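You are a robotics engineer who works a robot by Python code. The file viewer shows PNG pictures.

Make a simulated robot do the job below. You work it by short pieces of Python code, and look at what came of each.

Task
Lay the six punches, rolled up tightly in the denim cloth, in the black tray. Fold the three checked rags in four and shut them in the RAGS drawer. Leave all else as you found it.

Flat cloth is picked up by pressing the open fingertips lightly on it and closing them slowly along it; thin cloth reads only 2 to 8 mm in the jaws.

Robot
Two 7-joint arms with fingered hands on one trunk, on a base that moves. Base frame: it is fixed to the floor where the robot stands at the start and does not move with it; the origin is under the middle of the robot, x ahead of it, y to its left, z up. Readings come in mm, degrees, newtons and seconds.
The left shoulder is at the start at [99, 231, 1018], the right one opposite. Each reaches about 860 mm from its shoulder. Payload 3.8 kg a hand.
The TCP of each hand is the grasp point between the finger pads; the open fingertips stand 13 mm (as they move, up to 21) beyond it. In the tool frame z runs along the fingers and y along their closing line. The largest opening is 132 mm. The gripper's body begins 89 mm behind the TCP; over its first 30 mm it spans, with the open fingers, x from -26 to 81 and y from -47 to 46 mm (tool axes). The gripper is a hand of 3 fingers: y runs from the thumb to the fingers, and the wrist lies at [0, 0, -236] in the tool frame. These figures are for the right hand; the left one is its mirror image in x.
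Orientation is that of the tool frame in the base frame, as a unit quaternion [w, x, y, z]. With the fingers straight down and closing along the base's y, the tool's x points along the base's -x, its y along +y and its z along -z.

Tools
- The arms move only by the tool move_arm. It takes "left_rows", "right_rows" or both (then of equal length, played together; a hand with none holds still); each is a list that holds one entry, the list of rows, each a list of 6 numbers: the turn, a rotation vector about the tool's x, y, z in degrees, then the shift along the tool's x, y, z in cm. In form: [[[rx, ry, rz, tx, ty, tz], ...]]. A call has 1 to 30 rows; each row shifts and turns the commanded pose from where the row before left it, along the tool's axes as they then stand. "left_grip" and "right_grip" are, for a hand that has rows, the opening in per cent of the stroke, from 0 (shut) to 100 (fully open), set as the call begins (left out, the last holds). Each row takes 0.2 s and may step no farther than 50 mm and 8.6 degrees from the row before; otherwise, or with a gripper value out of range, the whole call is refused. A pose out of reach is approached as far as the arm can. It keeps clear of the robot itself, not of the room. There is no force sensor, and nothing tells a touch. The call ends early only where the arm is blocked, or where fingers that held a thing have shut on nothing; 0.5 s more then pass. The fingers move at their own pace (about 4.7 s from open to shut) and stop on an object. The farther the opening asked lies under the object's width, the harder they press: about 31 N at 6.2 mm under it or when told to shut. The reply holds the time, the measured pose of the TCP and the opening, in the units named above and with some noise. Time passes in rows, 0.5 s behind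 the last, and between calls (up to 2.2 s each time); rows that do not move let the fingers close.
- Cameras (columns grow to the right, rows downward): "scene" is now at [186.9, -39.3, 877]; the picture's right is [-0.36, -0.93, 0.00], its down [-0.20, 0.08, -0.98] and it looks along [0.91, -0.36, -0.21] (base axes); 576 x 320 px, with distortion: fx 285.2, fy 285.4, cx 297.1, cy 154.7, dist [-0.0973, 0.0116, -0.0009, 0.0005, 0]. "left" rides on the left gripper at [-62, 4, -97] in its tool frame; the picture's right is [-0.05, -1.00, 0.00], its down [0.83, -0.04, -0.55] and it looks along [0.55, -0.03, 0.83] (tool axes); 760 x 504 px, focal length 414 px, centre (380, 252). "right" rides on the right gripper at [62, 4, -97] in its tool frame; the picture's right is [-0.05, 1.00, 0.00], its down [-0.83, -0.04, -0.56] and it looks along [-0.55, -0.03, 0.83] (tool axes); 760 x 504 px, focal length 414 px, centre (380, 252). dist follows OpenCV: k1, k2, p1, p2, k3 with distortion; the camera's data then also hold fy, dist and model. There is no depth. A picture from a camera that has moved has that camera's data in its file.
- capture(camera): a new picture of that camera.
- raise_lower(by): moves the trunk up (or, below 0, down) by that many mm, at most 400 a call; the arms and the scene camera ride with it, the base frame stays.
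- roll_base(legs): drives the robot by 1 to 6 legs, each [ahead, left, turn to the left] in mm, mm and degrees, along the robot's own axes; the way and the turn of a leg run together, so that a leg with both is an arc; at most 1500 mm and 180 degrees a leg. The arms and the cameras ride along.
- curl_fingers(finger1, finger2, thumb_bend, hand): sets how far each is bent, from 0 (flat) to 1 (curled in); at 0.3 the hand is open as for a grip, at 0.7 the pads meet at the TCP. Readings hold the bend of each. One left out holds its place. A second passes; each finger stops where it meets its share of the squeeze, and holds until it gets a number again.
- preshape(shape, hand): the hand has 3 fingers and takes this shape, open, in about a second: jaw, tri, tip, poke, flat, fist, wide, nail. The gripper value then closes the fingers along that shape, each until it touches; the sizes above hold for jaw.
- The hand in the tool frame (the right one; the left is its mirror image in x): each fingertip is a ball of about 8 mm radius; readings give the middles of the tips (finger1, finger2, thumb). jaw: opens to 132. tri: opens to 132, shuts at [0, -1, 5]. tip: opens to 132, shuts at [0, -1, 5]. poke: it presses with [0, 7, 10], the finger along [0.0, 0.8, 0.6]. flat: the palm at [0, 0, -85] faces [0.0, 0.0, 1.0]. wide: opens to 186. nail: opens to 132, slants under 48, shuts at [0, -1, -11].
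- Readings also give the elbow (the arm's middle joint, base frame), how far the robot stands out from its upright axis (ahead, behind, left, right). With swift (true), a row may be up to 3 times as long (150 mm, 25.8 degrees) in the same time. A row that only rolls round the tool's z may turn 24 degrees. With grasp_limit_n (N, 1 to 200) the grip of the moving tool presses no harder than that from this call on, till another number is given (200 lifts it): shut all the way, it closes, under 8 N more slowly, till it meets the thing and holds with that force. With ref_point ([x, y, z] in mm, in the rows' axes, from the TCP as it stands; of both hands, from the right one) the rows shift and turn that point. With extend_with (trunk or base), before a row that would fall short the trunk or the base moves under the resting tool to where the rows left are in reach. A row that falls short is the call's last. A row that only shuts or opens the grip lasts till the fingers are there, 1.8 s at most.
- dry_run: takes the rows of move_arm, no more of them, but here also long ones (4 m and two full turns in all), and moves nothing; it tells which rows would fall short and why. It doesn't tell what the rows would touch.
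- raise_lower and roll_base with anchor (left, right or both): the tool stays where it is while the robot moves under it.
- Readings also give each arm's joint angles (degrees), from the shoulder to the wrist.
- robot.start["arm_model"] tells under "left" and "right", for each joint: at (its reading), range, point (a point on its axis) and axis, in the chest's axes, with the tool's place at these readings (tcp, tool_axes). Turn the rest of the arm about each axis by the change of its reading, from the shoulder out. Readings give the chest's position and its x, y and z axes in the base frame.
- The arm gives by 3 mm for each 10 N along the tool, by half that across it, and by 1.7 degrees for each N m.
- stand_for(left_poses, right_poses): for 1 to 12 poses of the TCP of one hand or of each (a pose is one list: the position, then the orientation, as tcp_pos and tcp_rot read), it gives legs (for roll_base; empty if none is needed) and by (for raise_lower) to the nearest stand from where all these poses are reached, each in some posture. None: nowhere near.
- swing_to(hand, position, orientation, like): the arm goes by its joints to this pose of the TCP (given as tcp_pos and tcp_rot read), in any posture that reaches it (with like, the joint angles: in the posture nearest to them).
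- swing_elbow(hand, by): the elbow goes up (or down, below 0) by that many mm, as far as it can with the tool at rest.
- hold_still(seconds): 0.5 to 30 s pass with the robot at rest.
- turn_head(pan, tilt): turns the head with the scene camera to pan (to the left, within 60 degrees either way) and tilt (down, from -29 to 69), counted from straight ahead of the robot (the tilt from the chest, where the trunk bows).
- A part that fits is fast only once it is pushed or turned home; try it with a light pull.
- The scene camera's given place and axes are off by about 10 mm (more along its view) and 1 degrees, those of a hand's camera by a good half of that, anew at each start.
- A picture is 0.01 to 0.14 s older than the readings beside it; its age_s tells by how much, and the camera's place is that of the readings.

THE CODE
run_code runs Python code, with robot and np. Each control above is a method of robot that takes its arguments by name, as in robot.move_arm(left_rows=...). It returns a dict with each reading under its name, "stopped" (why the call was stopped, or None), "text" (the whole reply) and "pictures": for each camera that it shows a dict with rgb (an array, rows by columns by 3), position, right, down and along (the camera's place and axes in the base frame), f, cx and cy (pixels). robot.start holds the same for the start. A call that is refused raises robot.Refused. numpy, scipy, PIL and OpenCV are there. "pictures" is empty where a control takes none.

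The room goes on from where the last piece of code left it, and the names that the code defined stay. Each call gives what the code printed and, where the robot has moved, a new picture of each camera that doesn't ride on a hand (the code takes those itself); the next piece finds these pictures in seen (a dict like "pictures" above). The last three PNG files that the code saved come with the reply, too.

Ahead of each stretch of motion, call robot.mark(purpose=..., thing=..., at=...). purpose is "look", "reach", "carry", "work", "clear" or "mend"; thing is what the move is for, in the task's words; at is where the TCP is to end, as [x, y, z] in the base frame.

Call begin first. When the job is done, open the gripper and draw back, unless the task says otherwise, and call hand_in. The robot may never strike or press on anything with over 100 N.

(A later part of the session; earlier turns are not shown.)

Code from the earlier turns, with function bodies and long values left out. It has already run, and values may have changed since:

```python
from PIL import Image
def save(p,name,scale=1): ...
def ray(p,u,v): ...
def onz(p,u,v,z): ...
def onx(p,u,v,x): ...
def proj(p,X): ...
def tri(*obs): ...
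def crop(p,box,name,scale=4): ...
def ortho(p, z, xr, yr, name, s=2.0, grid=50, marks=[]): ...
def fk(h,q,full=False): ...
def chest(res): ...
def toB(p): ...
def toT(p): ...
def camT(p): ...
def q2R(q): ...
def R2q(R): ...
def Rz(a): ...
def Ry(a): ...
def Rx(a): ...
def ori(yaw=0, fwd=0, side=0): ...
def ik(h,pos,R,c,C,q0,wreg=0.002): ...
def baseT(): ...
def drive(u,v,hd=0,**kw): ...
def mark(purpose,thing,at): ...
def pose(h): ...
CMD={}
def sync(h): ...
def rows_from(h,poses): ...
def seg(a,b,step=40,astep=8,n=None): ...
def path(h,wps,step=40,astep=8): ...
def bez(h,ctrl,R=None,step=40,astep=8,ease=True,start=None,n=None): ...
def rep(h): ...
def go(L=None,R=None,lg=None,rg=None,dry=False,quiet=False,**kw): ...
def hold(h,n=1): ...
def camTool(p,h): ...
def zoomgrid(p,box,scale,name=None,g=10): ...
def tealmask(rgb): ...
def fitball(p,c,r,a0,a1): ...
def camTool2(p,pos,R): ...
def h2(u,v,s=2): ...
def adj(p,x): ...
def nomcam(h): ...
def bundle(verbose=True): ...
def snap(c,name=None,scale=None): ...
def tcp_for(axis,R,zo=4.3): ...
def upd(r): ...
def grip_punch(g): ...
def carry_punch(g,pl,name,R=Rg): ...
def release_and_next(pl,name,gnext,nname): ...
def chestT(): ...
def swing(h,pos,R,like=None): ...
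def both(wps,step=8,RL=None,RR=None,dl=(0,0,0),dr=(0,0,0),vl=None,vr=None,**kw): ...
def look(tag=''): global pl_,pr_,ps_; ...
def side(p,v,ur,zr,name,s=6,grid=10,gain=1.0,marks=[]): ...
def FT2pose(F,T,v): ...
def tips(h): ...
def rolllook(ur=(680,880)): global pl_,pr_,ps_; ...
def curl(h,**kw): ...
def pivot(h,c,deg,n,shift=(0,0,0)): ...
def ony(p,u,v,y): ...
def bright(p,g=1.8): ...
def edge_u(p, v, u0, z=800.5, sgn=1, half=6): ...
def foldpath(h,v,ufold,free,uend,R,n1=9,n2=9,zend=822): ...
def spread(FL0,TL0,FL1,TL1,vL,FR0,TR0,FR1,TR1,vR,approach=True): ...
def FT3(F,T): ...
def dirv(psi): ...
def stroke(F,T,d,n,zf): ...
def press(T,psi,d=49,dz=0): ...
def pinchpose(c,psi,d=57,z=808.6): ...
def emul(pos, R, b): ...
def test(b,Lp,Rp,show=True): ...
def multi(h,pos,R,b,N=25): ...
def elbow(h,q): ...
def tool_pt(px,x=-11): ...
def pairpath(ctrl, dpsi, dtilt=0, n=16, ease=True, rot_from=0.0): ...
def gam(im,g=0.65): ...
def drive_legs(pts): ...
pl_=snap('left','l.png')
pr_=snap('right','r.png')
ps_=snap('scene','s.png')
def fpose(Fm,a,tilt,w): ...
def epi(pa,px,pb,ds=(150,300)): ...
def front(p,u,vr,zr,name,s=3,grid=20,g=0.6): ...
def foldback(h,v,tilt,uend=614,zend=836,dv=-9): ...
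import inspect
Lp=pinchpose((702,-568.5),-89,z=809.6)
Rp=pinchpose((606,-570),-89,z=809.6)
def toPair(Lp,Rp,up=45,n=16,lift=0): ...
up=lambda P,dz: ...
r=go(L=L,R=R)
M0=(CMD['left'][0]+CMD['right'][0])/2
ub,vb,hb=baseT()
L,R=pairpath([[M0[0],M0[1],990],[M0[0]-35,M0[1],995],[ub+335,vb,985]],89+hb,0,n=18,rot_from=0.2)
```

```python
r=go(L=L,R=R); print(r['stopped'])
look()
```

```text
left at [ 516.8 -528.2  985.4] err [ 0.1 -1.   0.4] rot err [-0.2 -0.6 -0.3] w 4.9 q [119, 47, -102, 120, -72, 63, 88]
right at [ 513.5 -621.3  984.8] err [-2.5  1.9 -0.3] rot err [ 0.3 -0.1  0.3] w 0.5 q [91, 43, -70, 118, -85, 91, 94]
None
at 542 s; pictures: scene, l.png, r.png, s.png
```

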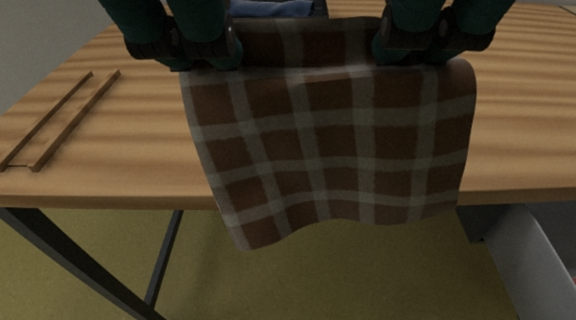

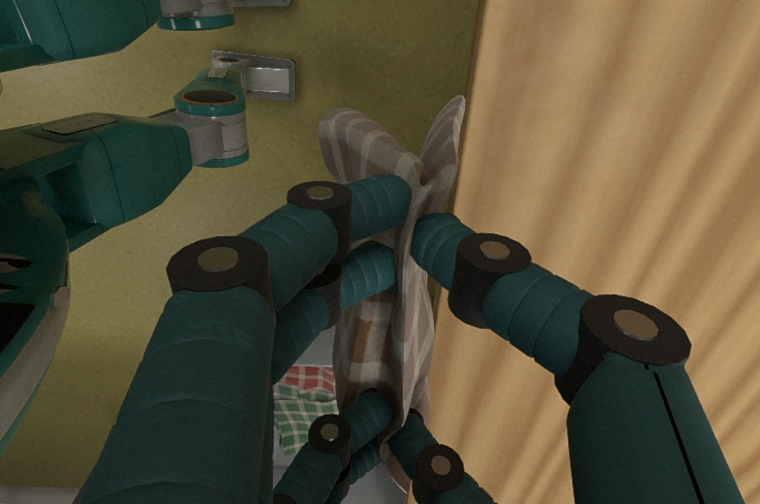

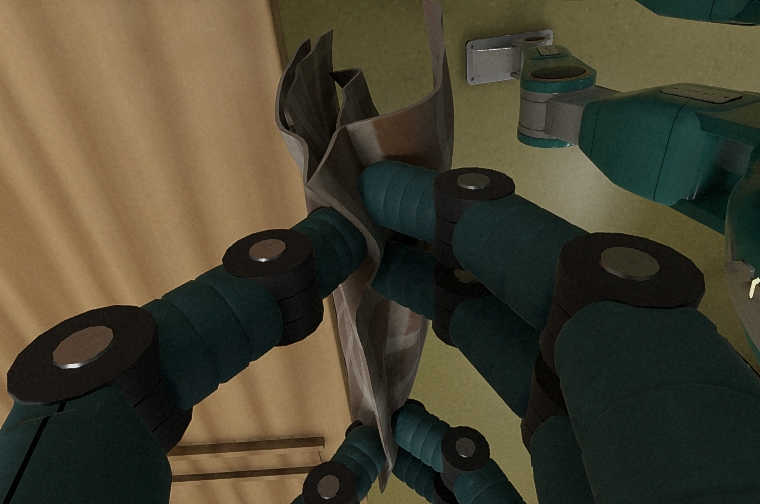

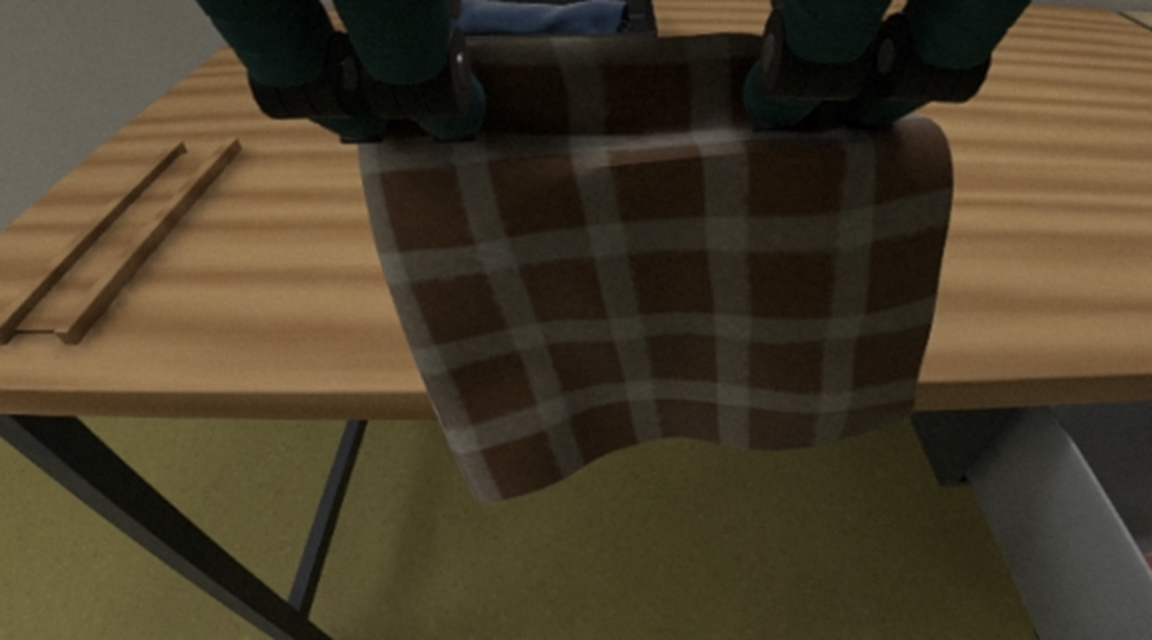

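```python
vt=-940
mark('carry','brown checked rag',(464,vt+48,698))
drive_legs([(-128,vt,0)])
print(np.round(CMD['left'][0]),np.round(CMD['right'][0]))
L,R=pairpath([[185,vt,960],[180,vt,848]],0,-20,n=10)
go(L=L,R=R,dry=True)
look()
```

```text
base [-130.8 -944.2    0.1] None
[ 202. -891.  985.] [ 200. -983.  985.]
every row is in reach
left fingertips at the last pose, as now bent (base frame): [[76.0, -896.0, 848.0], [72.0, -920.0, 849.0], [90.0, -910.0, 844.0]]
right fingertips at the last pose, as now bent (base frame): [[62.0, -1011.0, 846.0], [65.0, -987.0, 847.0], [77.0, -1001.0, 843.0]]
at 547 s; pictures: scene, l.png, r.png, s.png
```

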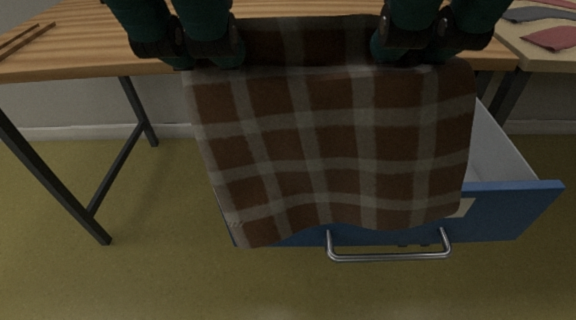

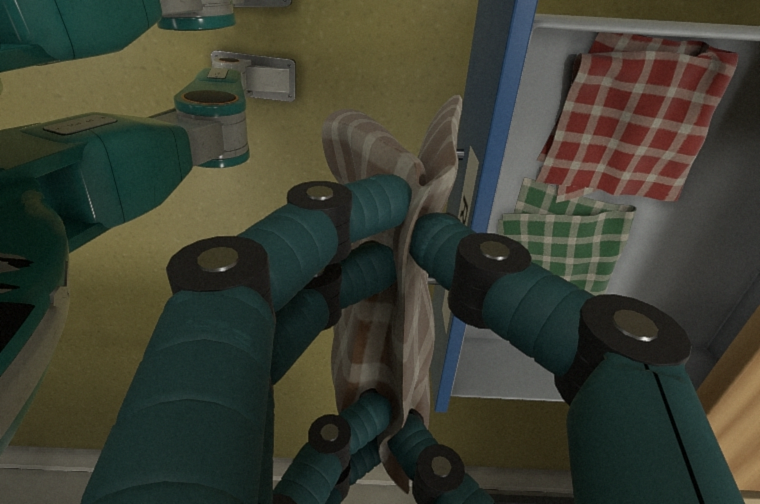

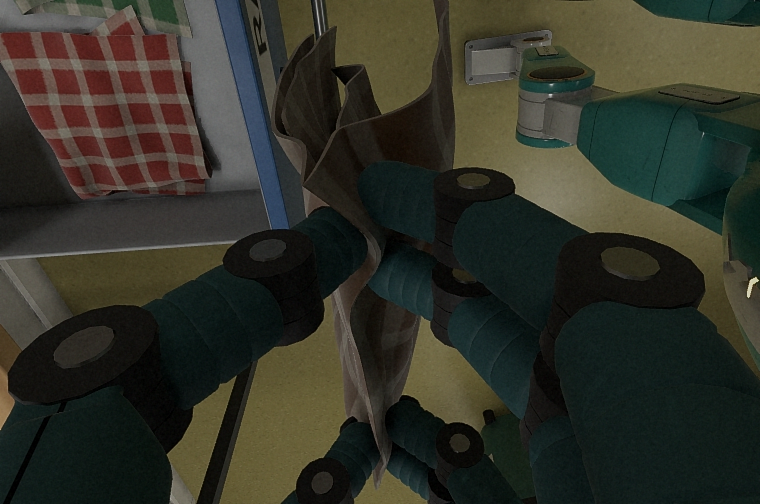

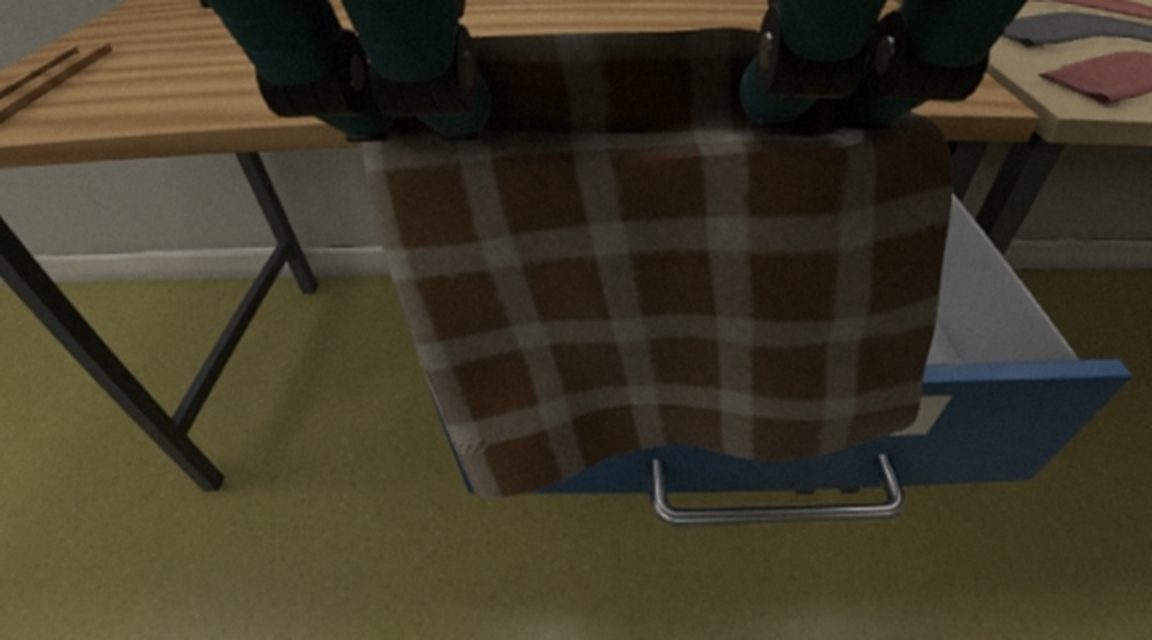

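```python
vt=-945
L,R=pairpath([[185,vt,960],[180,vt,848]],0,-20,n=10)
r=go(L=L,R=R); print(r['stopped'])
drive_legs([(42,baseT()[1],0)])
print(np.round(CMD['left'][0]),np.round(CMD['right'][0]))
look()
```

```text
left at [ 181.8 -900.6  849.8] err [ 0.4 -1.9  1.8] rot err [-0.4 -0.4  0.1] w 4.7 q [98, 35, -104, 101, -66, 63, 73]
right at [ 178.  -991.5  850.3] err [-0.6 -0.2  2.3] rot err [ 0.1 -0.3  0.4] w 0.3 q [76, 37, -77, 103, -84, 86, 78]
None
base [  41.5 -943.7    0.2] None
[ 358. -900.  849.] [ 355. -991.  849.]
at 553 s; pictures: scene, l.png, r.png, s.png
```

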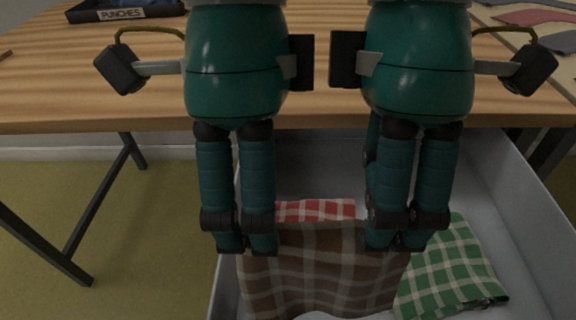

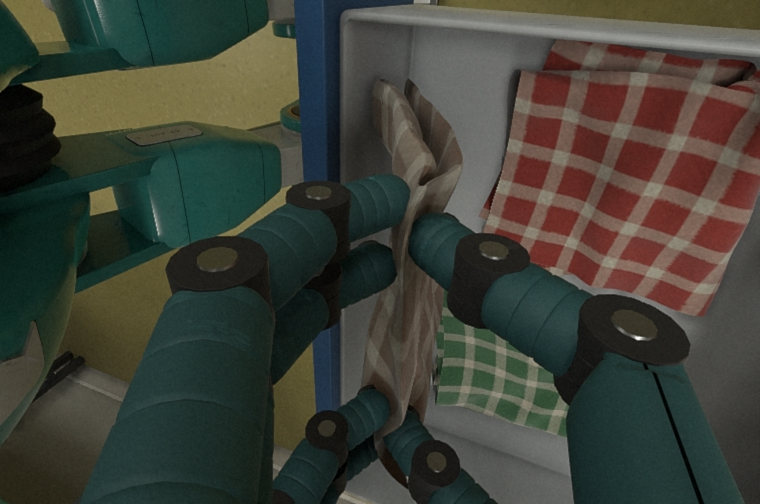

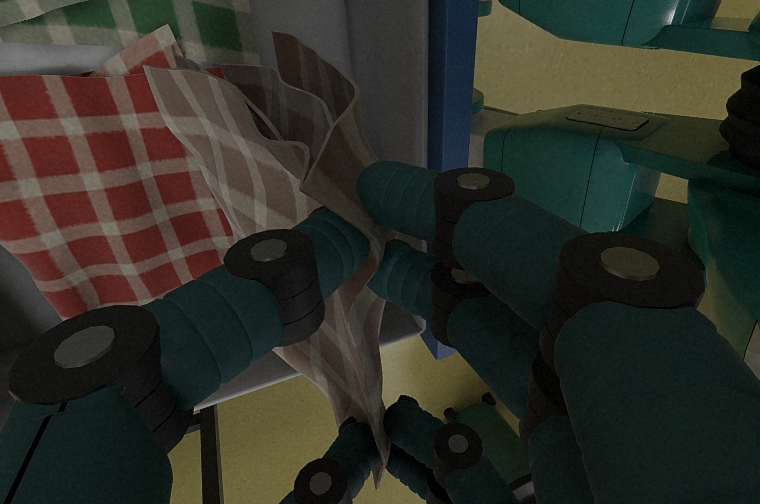

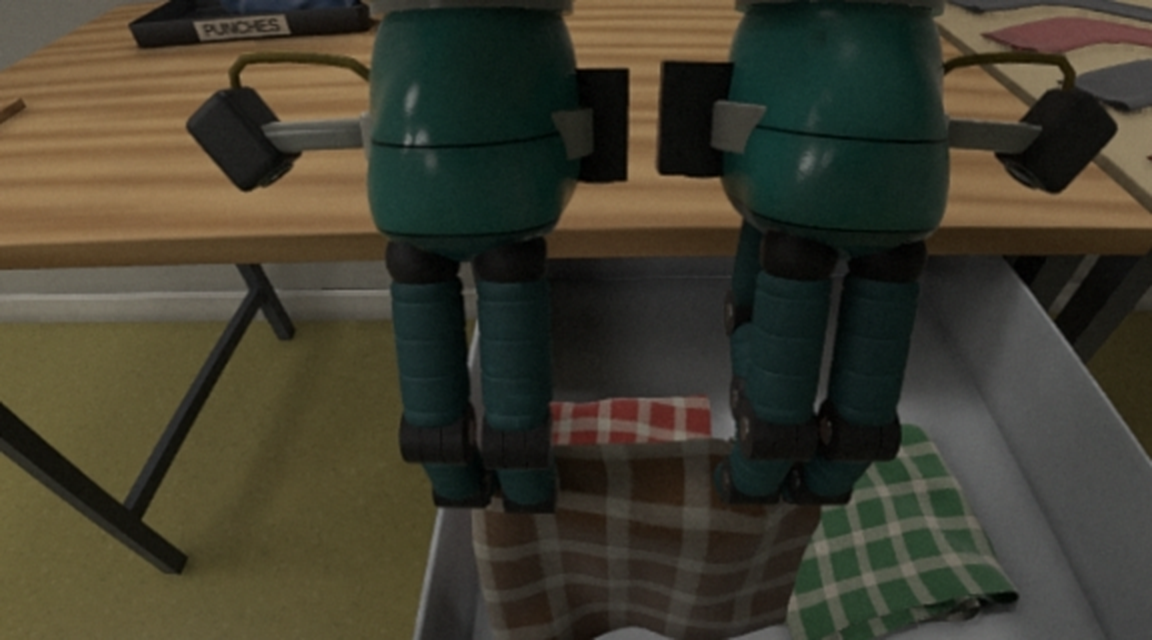

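```python
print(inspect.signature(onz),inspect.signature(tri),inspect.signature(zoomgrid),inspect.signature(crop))
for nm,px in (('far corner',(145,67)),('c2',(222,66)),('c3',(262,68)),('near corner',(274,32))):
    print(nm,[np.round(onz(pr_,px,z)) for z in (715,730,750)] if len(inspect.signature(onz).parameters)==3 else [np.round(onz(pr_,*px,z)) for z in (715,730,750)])
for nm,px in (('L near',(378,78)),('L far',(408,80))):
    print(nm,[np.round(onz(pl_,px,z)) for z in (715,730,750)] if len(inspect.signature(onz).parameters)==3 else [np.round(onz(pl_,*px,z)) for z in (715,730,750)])
im=Image.fromarray(pr_['rgb']).crop((100,0,480,504)).resize((760,1008),Image.LANCZOS); gam(im,0.6).save('o.png')
```

```text
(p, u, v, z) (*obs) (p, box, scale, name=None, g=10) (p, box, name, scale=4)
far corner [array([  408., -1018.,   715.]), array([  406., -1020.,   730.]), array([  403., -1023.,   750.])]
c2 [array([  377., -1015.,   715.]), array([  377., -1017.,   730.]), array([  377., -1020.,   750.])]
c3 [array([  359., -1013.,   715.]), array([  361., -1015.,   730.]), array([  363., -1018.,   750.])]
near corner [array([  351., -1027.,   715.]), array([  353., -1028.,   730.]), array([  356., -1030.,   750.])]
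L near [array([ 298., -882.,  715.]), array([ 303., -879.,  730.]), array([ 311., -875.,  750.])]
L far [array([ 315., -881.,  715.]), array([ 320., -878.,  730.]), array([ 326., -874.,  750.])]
at 553 s; pictures: o.png
```

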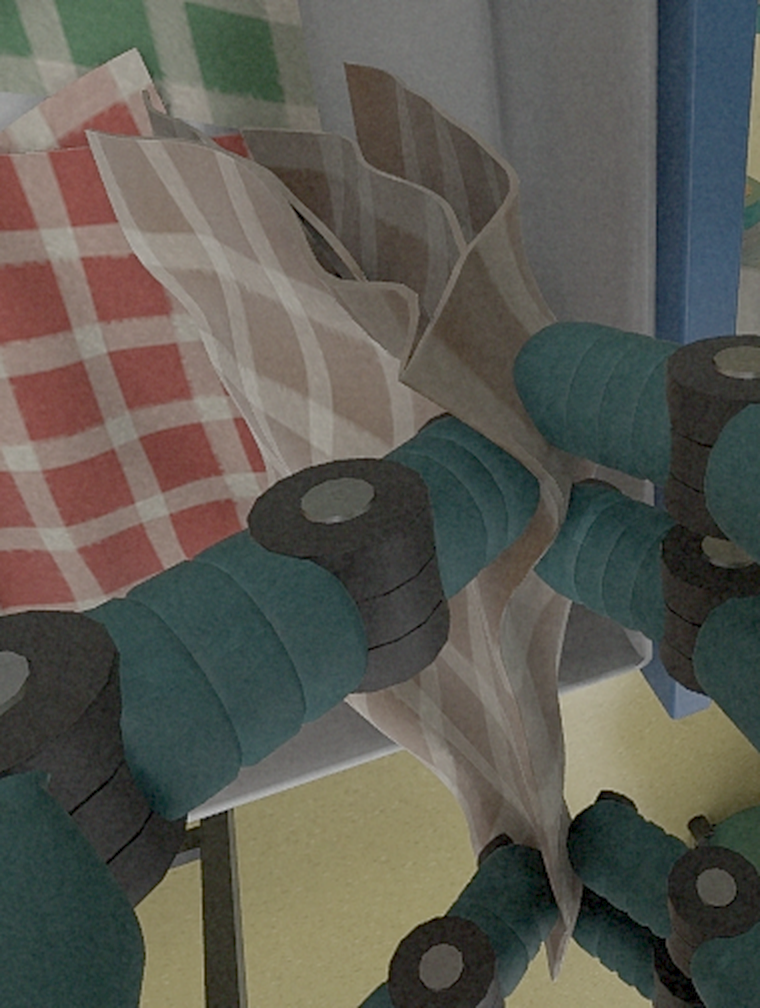

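```python
mark('carry','brown checked rag',(490,vt+48,700))
L,R=pairpath([[330,vt,815],[310,vt,770],[350,vt,778],[436,vt,770]],0,2,n=16)
print(np.round([(a[0]+b[0])/2 for a,b in zip(L,R)])[:,[0,2]].tolist())
go(L=L,R=R,dry=True)
```

```text
[[353.0, 844.0], [348.0, 838.0], [343.0, 830.0], [338.0, 820.0], [334.0, 809.0], [332.0, 797.0], [339.0, 785.0], [351.0, 779.0], [364.0, 776.0], [378.0, 775.0], [390.0, 774.0], [402.0, 773.0], [413.0, 772.0], [422.0, 771.0], [430.0, 771.0], [436.0, 770.0]]
every row is in reach
left fingertips at the last pose, as now bent (base frame): [[330.0, -930.0, 770.0], [326.0, -954.0, 772.0], [345.0, -944.0, 768.0]]
right fingertips at the last pose, as now bent (base frame): [[316.0, -1043.0, 769.0], [318.0, -1020.0, 769.0], [331.0, -1033.0, 766.0]]
at 553 s; pictures: scene
```

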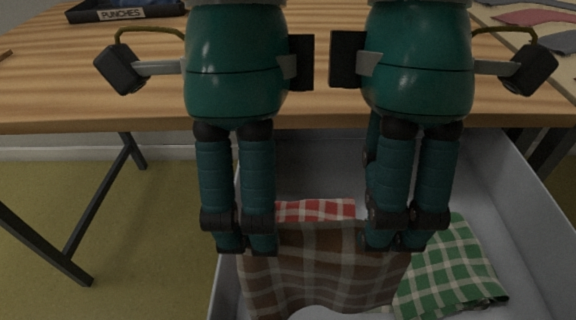

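```python
r=go(L=L,R=R); print(r['stopped'])
look()
im=Image.fromarray(pr_['rgb']); gam(im,0.65).save('r.png')
```

```text
left at [ 438.3 -899.6  772.2] err [ 0.3 -0.1  2.1] rot err [ 0.2 -0.1 -0.1] w 4.7 q [90, 26, -105, 75, -68, 66, 58]
right at [ 434.9 -989.6  772.3] err [0.8 0.9 2.4] rot err [0.2 0.  0.1] w 0.3 q [73, 28, -80, 77, -88, 82, 60]
None
at 559 s; pictures: scene, l.png, s.png, r.png
```

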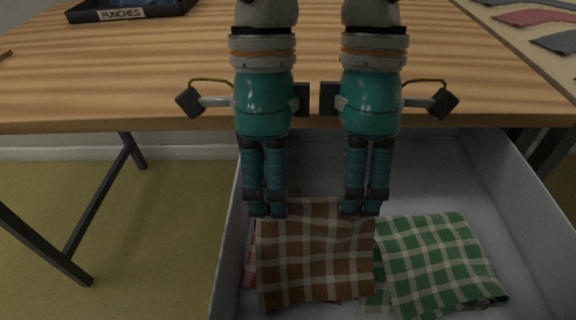

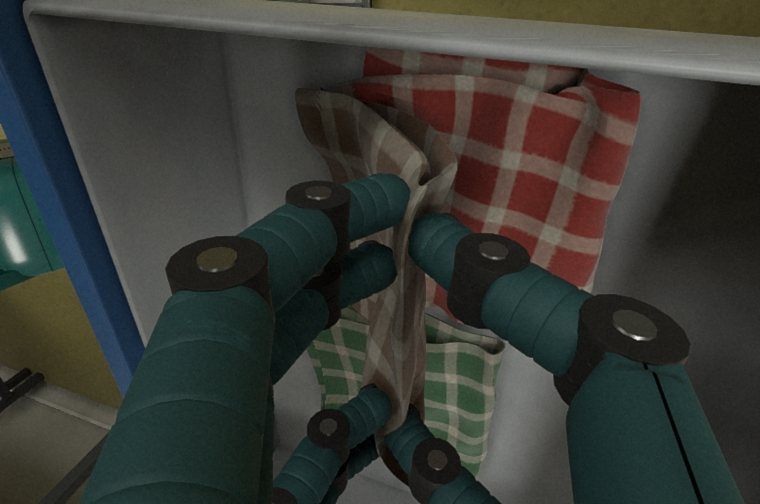

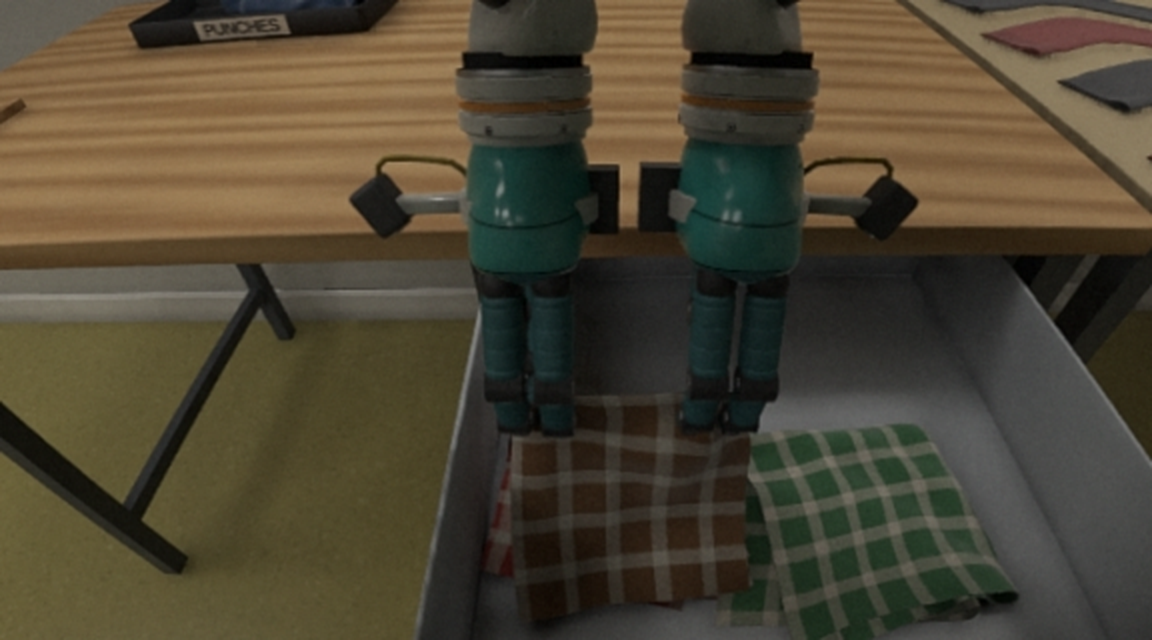

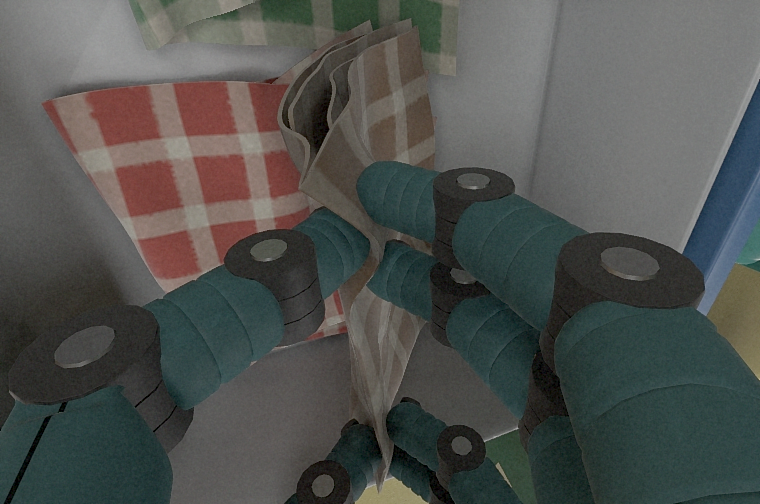

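```python
print([np.round(onz(pr_,*px,660)) for px in ((370,22),(385,28),(412,20),(420,27))],np.round(onz(pl_,298,90,655)))
L,R=pairpath([[462,vt,752],[480,vt,720],[486,vt,692]],0,2,n=9)
go(L=L,R=R,dry=True)
r=go(L=L,R=R); print(r['stopped'])
look()
im=Image.fromarray(pr_['rgb']); gam(im,0.65).save('r.png')
print(tips('left'),tips('right'))
```

```text
[array([  397., -1029.,   660.]), array([  391., -1026.,   660.]), array([  378., -1029.,   660.]), array([  374., -1026.,   660.])] [ 342. -890.  655.]
every row is in reach
left fingertips at the last pose, as now bent (base frame): [[380.0, -935.0, 692.0], [376.0, -959.0, 693.0], [395.0, -949.0, 690.0]]
right fingertips at the last pose, as now bent (base frame): [[366.0, -1049.0, 691.0], [369.0, -1025.0, 691.0], [381.0, -1038.0, 688.0]]
left at [ 488.3 -900.5  695.2] err [ 0.3 -0.9  3.1] rot err [-0.  -0.  -0.2] w 4.7 q [80, 14, -104, 46, -68, 68, 42]
right at [ 485.  -989.2  695.2] err [0.9 1.3 3.3] rot err [ 0.3 -0.2 -0. ] w 0.3 q [70, 16, -82, 49, -90, 77, 44]
None
[[ 481.2 -888.5  692.7]
 [ 479.4 -912.7  693.8]
 [ 497.5 -900.1  689.8]] [[  480.6 -1001.3   691.3]
 [  481.1  -978.    690.9]
 [  494.3  -988.9   689.8]]
at 561 s; pictures: scene, l.png, s.png, r.png
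```

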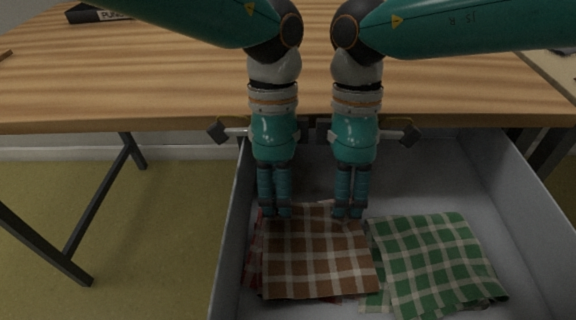

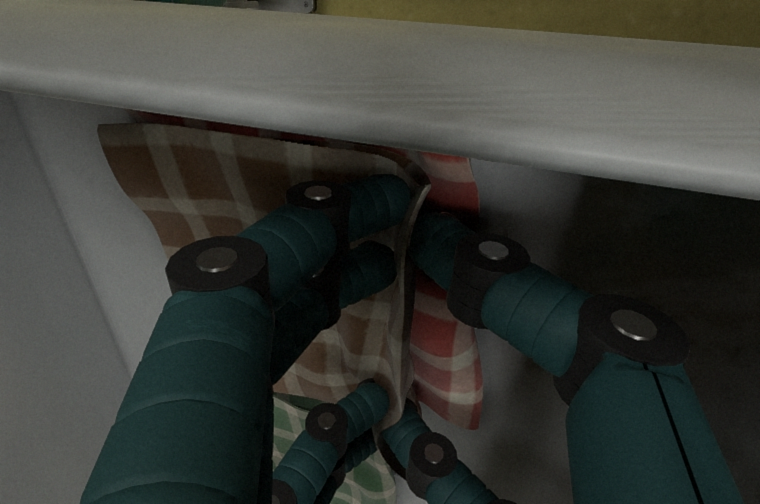

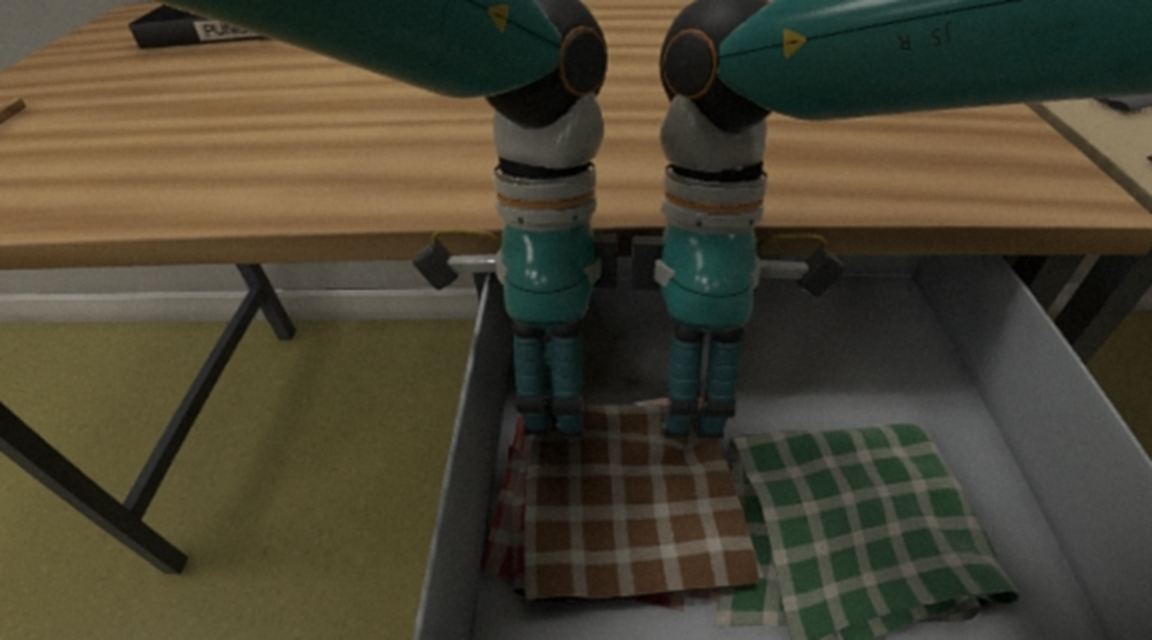

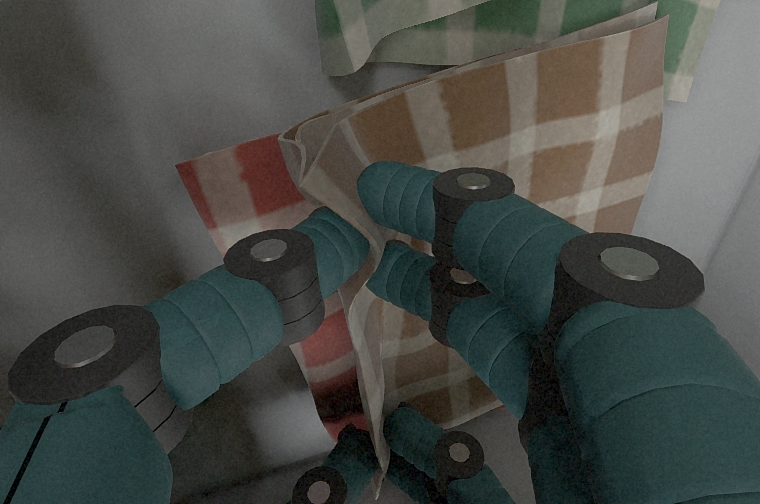

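```python
mark('clear','brown checked rag',(512,vt+48,690))
L,R=pairpath([[510,vt,686]],0,0,n=7)
r=go(L=L,R=R,lg=25,rg=25); print(r['stopped'])
look()
im=Image.fromarray(pr_['rgb']); gam(im,0.65).save('r.png')
im=Image.fromarray(pl_['rgb']); gam(im,0.65).save('l.png')
print(tips('left'),tips('right'))
```

```text
STOPPED stopped in row 6 (left hand): the arm was blocked; the commanded pose is now the measured one
NOTE stopped in row 6 (left hand): the arm was blocked; the commanded pose is now the measured one
left at [ 508.9 -904.6  683.3] err [-3.  -5.1 -2.8] rot err [-0.5 -9.3  1.7] w 26.3 q [81, 15, -108, 52, -74, 57, 51]
right at [ 498.9 -988.   689. ] err [-9.1  2.5  3.1] rot err [ 1.5 -5.2 -0.9] w 23.9 q [70, 18, -82, 52, -93, 72, 46]
stopped in row 6 (left hand): the arm was blocked; the commanded pose is now the measured one
[[ 487.3 -892.8  681.2]
 [ 488.1 -917.4  681.1]
 [ 529.7 -903.8  676.7]] [[  477.4 -1000.4   689. ]
 [  477.3  -975.4   688.2]
 [  519.9  -987.7   680. ]]
at 563 s; pictures: scene, s.png, r.png, l.png
```

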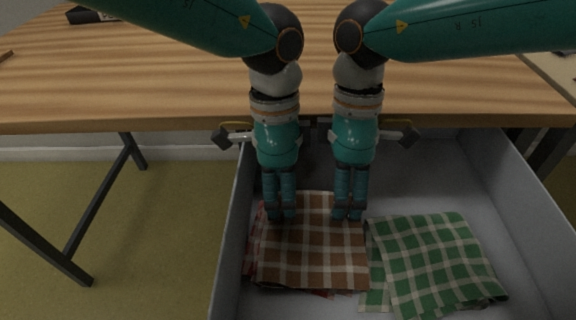

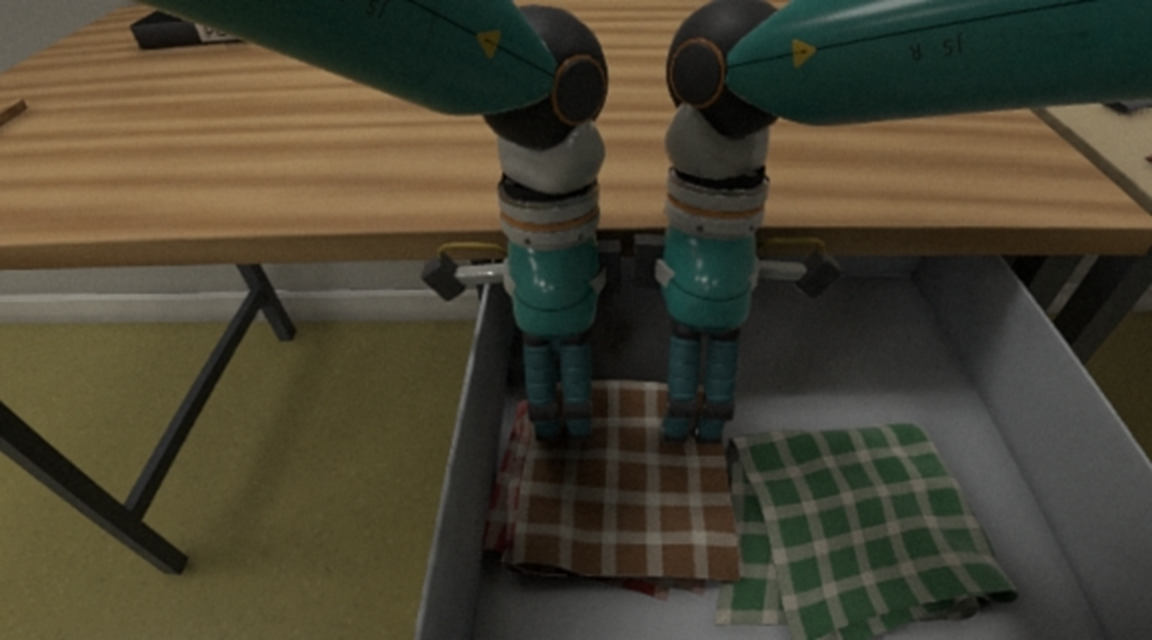

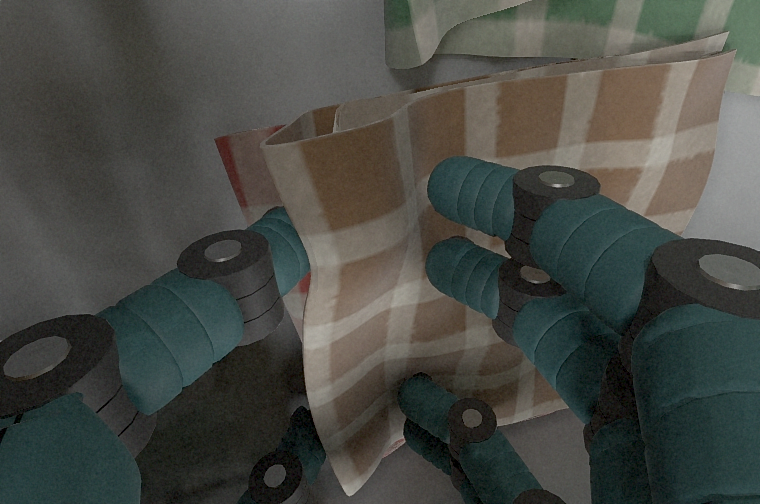

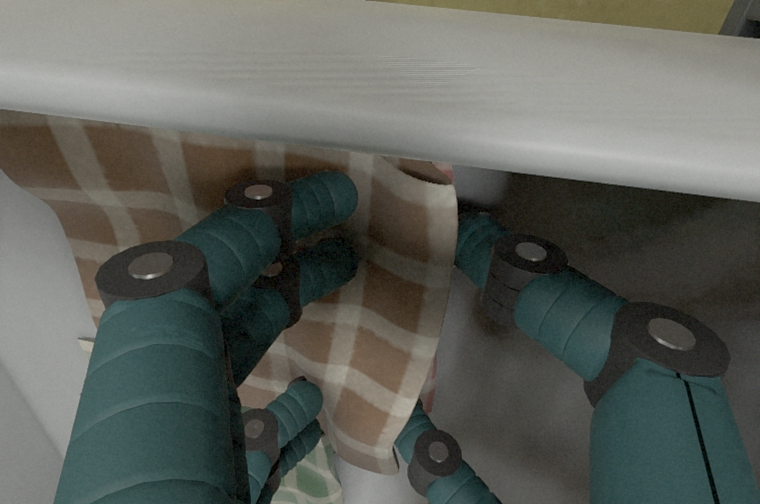

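```python
print(r['text'])
print(baseT())
for h,p in (('left',pl_),('right',pr_)):
    pos,Rm=pose(h); print(h,np.round(pos,1),np.round(Rm,3),'cam',np.round(p['position'],1),'wrist',np.round(pos+Rm@np.array([0,0,-236])))
crop(ps_,(190,100,430,240),'o.png',scale=5)
```

```text
t: 563.1
left_tcp_pos: [406.6, -955.0, 683.3]
left_tcp_rot: [-0.048, -0.676, 0.734, 0.043]
left_width: 26.3
left_shape: jaw
left_bend: [0.62, 0.62, 0.62]
left_fingertips: [[-12.5, 20.9, 4.7], [12.2, 20.7, 5.0], [-0.3, -21.5, 3.9]]
left_joint angles: [81.1, 15.0, -107.6, 52.0, -73.6, 57.0, 50.6]
left_elbow: [292.1, -760.9, 1091.0]
right_tcp_pos: [387.5, -1036.8, 689.0]
right_tcp_rot: [-0.055, -0.664, 0.74, 0.091]
right_width: 23.9
right_shape: jaw
right_bend: [0.62, 0.62, 0.63]
right_fingertips: [[12.4, 21.1, 4.0], [-12.5, 20.9, 5.8], [0.0, -22.4, 4.4]]
right_joint angles: [70.1, 17.6, -82.5, 51.5, -93.0, 72.1, 46.5]
right_elbow: [224.9, -1218.0, 1048.1]
left joints allow a turn about the tool's z of: [220.0, -130.0]
right joints allow a turn about the tool's z of: [130.0, -210.0]
trunk travel left (down, up): [-482.0, 0.0]
robot x, y, heading: [-53.8, -941.8, -6.0]
stands out: [560.0, 280.0, 310.0, 320.0]
chest position: [-79.5, -939.6, 1183.9]
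chest axes: [[0.9878, -0.1056, -0.1143], [0.1063, 0.9943, 0.0002], [0.1136, -0.0124, 0.9934]]
head pan, tilt: [0.0, 45.0]
stopped in row 6 (left hand): the arm was blocked; the commanded pose is now the measured one
(np.float64(49.87267478205777), np.float64(-942.0161337843863), np.float64(0.2999999999999998))
left [ 508.9 -904.6  683.3] [[ 0.  -1.  -0.1]
 [-1.  -0.  -0. ]
 [ 0.   0.1 -1. ]] cam [ 510.5 -839.3  784. ] wrist [ 539. -901.  917.]
right [ 498.9 -988.   689. ] [[-0.  -1.  -0.2]
 [-1.  -0.   0. ]
 [-0.   0.2 -1. ]] cam [  511.6 -1047.9   773.7] wrist [ 548. -997.  920.]
at 563 s; pictures: o.png
```

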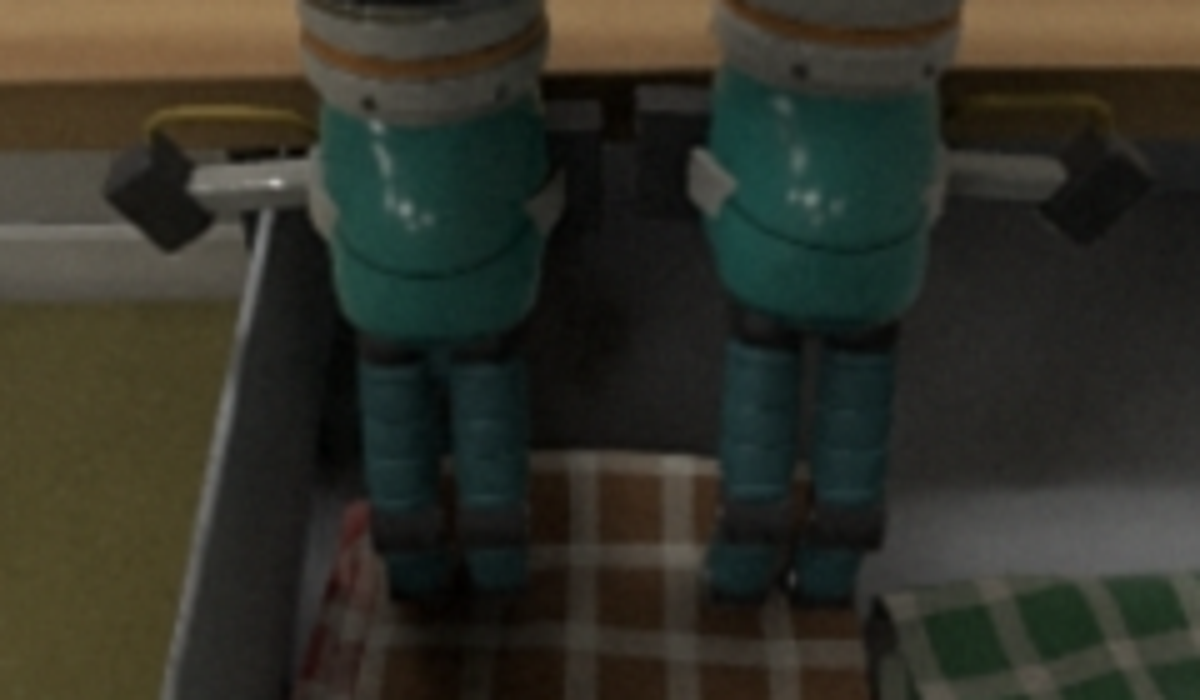

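```python
sync('left'); sync('right')
mark('clear','brown checked rag',(465,-900,765))
pl0=CMD['left'][0]; pr0=CMD['right'][0]
L=bez('left',[(pl0[0]-1,-902,pl0[2]+24)],ori(90,4),n=4,ease=False); R=bez('right',[(pr0[0]+3,-992,pr0[2]+20)],ori(90,4),n=4,ease=False)
L+=bez('left',[(500,-898,735),(462,-895,765)],ori(90,10),n=6,start=L[-1]); R+=bez('right',[(497,-997,735),(462,-1000,765)],ori(90,10),n=6,start=R[-1])
print(np.round(ori(90,10),2))
for X in (L,R): print([ (np.round(p+Rm@np.array([0,-47,-115])).tolist(), np.round(p+Rm@np.array([0,-58,-45])).tolist()) for p,Rm in X[::2]])
go(L=L,R=R,dry=True)
```

```text
[[-0.  -1.   0.2]
 [-1.   0.   0. ]
 [-0.  -0.2 -1. ]]
[([565.0, -902.0, 800.0], [570.0, -902.0, 730.0]), ([553.0, -902.0, 817.0], [565.0, -902.0, 747.0]), ([542.0, -901.0, 834.0], [559.0, -901.0, 765.0]), ([522.0, -898.0, 859.0], [541.0, -898.0, 791.0]), ([497.0, -896.0, 881.0], [519.0, -896.0, 813.0])]
[([562.0, -992.0, 801.0], [563.0, -990.0, 730.0]), ([548.0, -992.0, 819.0], [559.0, -991.0, 749.0]), ([537.0, -993.0, 835.0], [554.0, -993.0, 766.0]), ([519.0, -997.0, 860.0], [539.0, -997.0, 792.0]), ([496.0, -999.0, 881.0], [518.0, -999.0, 813.0])]
every row is in reach
left fingertips at the last pose, as now bent (base frame): [[346.0, -926.0, 761.0], [344.0, -950.0, 761.0], [387.0, -942.0, 768.0]]
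right fingertips at the last pose, as now bent (base frame): [[332.0, -1055.0, 761.0], [335.0, -1031.0, 760.0], [376.0, -1048.0, 768.0]]
at 563 s; pictures: scene
```

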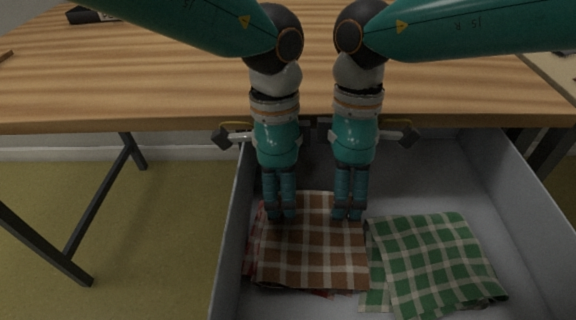

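```python
L=bez('left',[(pl0[0]-2,-902,pl0[2]+22)],ori(90,6),n=4,ease=False); R=bez('right',[(pr0[0]+3,-992,pr0[2]+19)],ori(90,6),n=4,ease=False)
L+=bez('left',[(490,-898,728),(462,-895,765)],ori(90,10),n=6,start=L[-1]); R+=bez('right',[(488,-997,728),(462,-1000,765)],ori(90,10),n=6,start=R[-1])
r=go(L=L,R=R); print(r['stopped'],baseT())
look()
im=Image.fromarray(pr_['rgb']); gam(im,0.65).save('r.png')
im=Image.fromarray(pl_['rgb']); gam(im,0.65).save('l.png')
```

```text
left at [ 466.  -893.6  768.8] err [4.  1.4 3.8] rot err [-0.2  2.8  0.5] w 26.0 q [100, 28, -119, 96, -98, 44, 94]
right at [  466.5 -1000.1   768.3] err [ 4.5 -0.1  3.3] rot err [-0.4  2.5  0.2] w 23.9 q [76, 35, -88, 98, -116, 71, 84]
None (np.float64(43.94309977378116), np.float64(-941.1616513555316), np.float64(0.39999999999999947))
at 566 s; pictures: scene, s.png, r.png, l.png
```

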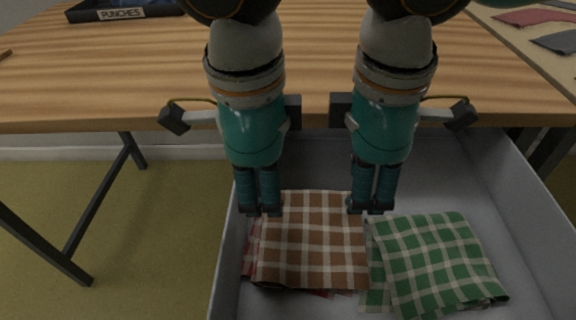

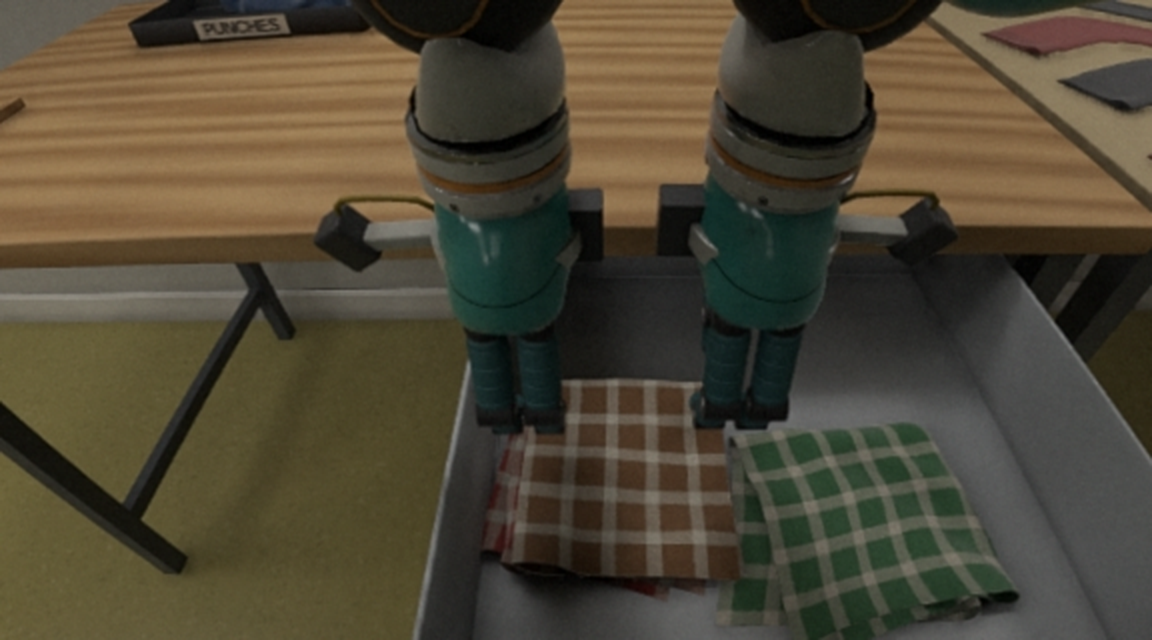

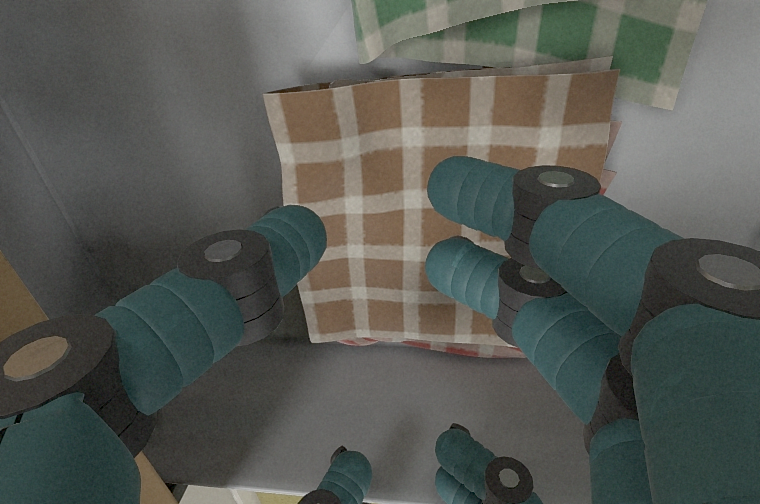

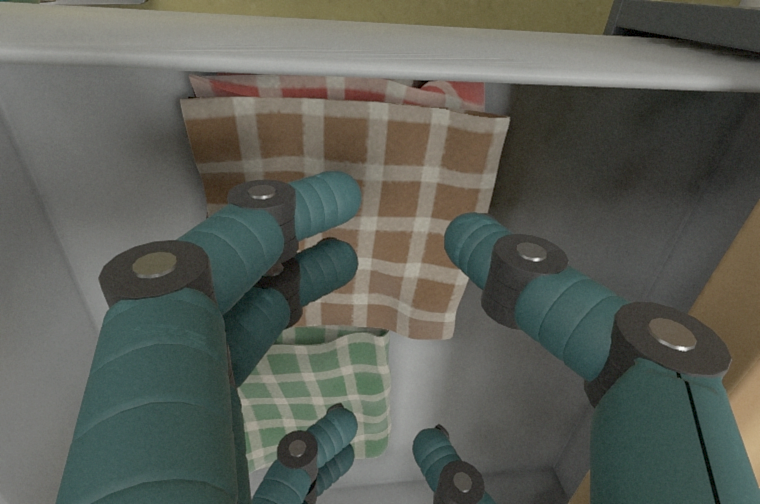

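```python
sync('left'); sync('right')
print('far right',tri((pr_,264,93),(pl_,452,338)))
print('far left',tri((pr_,311,341),(pl_,509,117)))
print('near right',tri((pr_,618,70),(ps_,738/2,578/2)))
print('near left',tri((pl_,181,99),(ps_,503/2,563/2)))
a=ortho(pl_,668,(300,600),(-1260,-830),None,s=2.0,grid=50); b=ortho(pr_,668,(300,600),(-1260,-830),None,s=2.0,grid=50)
im=Image.new('RGB',(a.width,a.height*2)); im.paste(a,(0,0)); im.paste(b,(0,a.height)); gam(im,0.65).save('o.png')
gam(ortho(ps_,660,(300,600),(-1260,-830),None,s=2.0,grid=50),0.65).save('o2.png')
```

```text
far right (array([  523.6, -1020.7,   684.8]), [0.7, 0.7])
far left (array([ 525.7, -879. ,  684.6]), [2.3, 2.3])
near right (array([  380.3, -1021.2,   660.3]), [0.6, 0.6])
near left (array([ 383.7, -874.5,  681.7]), [2.5, 2.5])
at 566 s; pictures: o.png, o2.png
```

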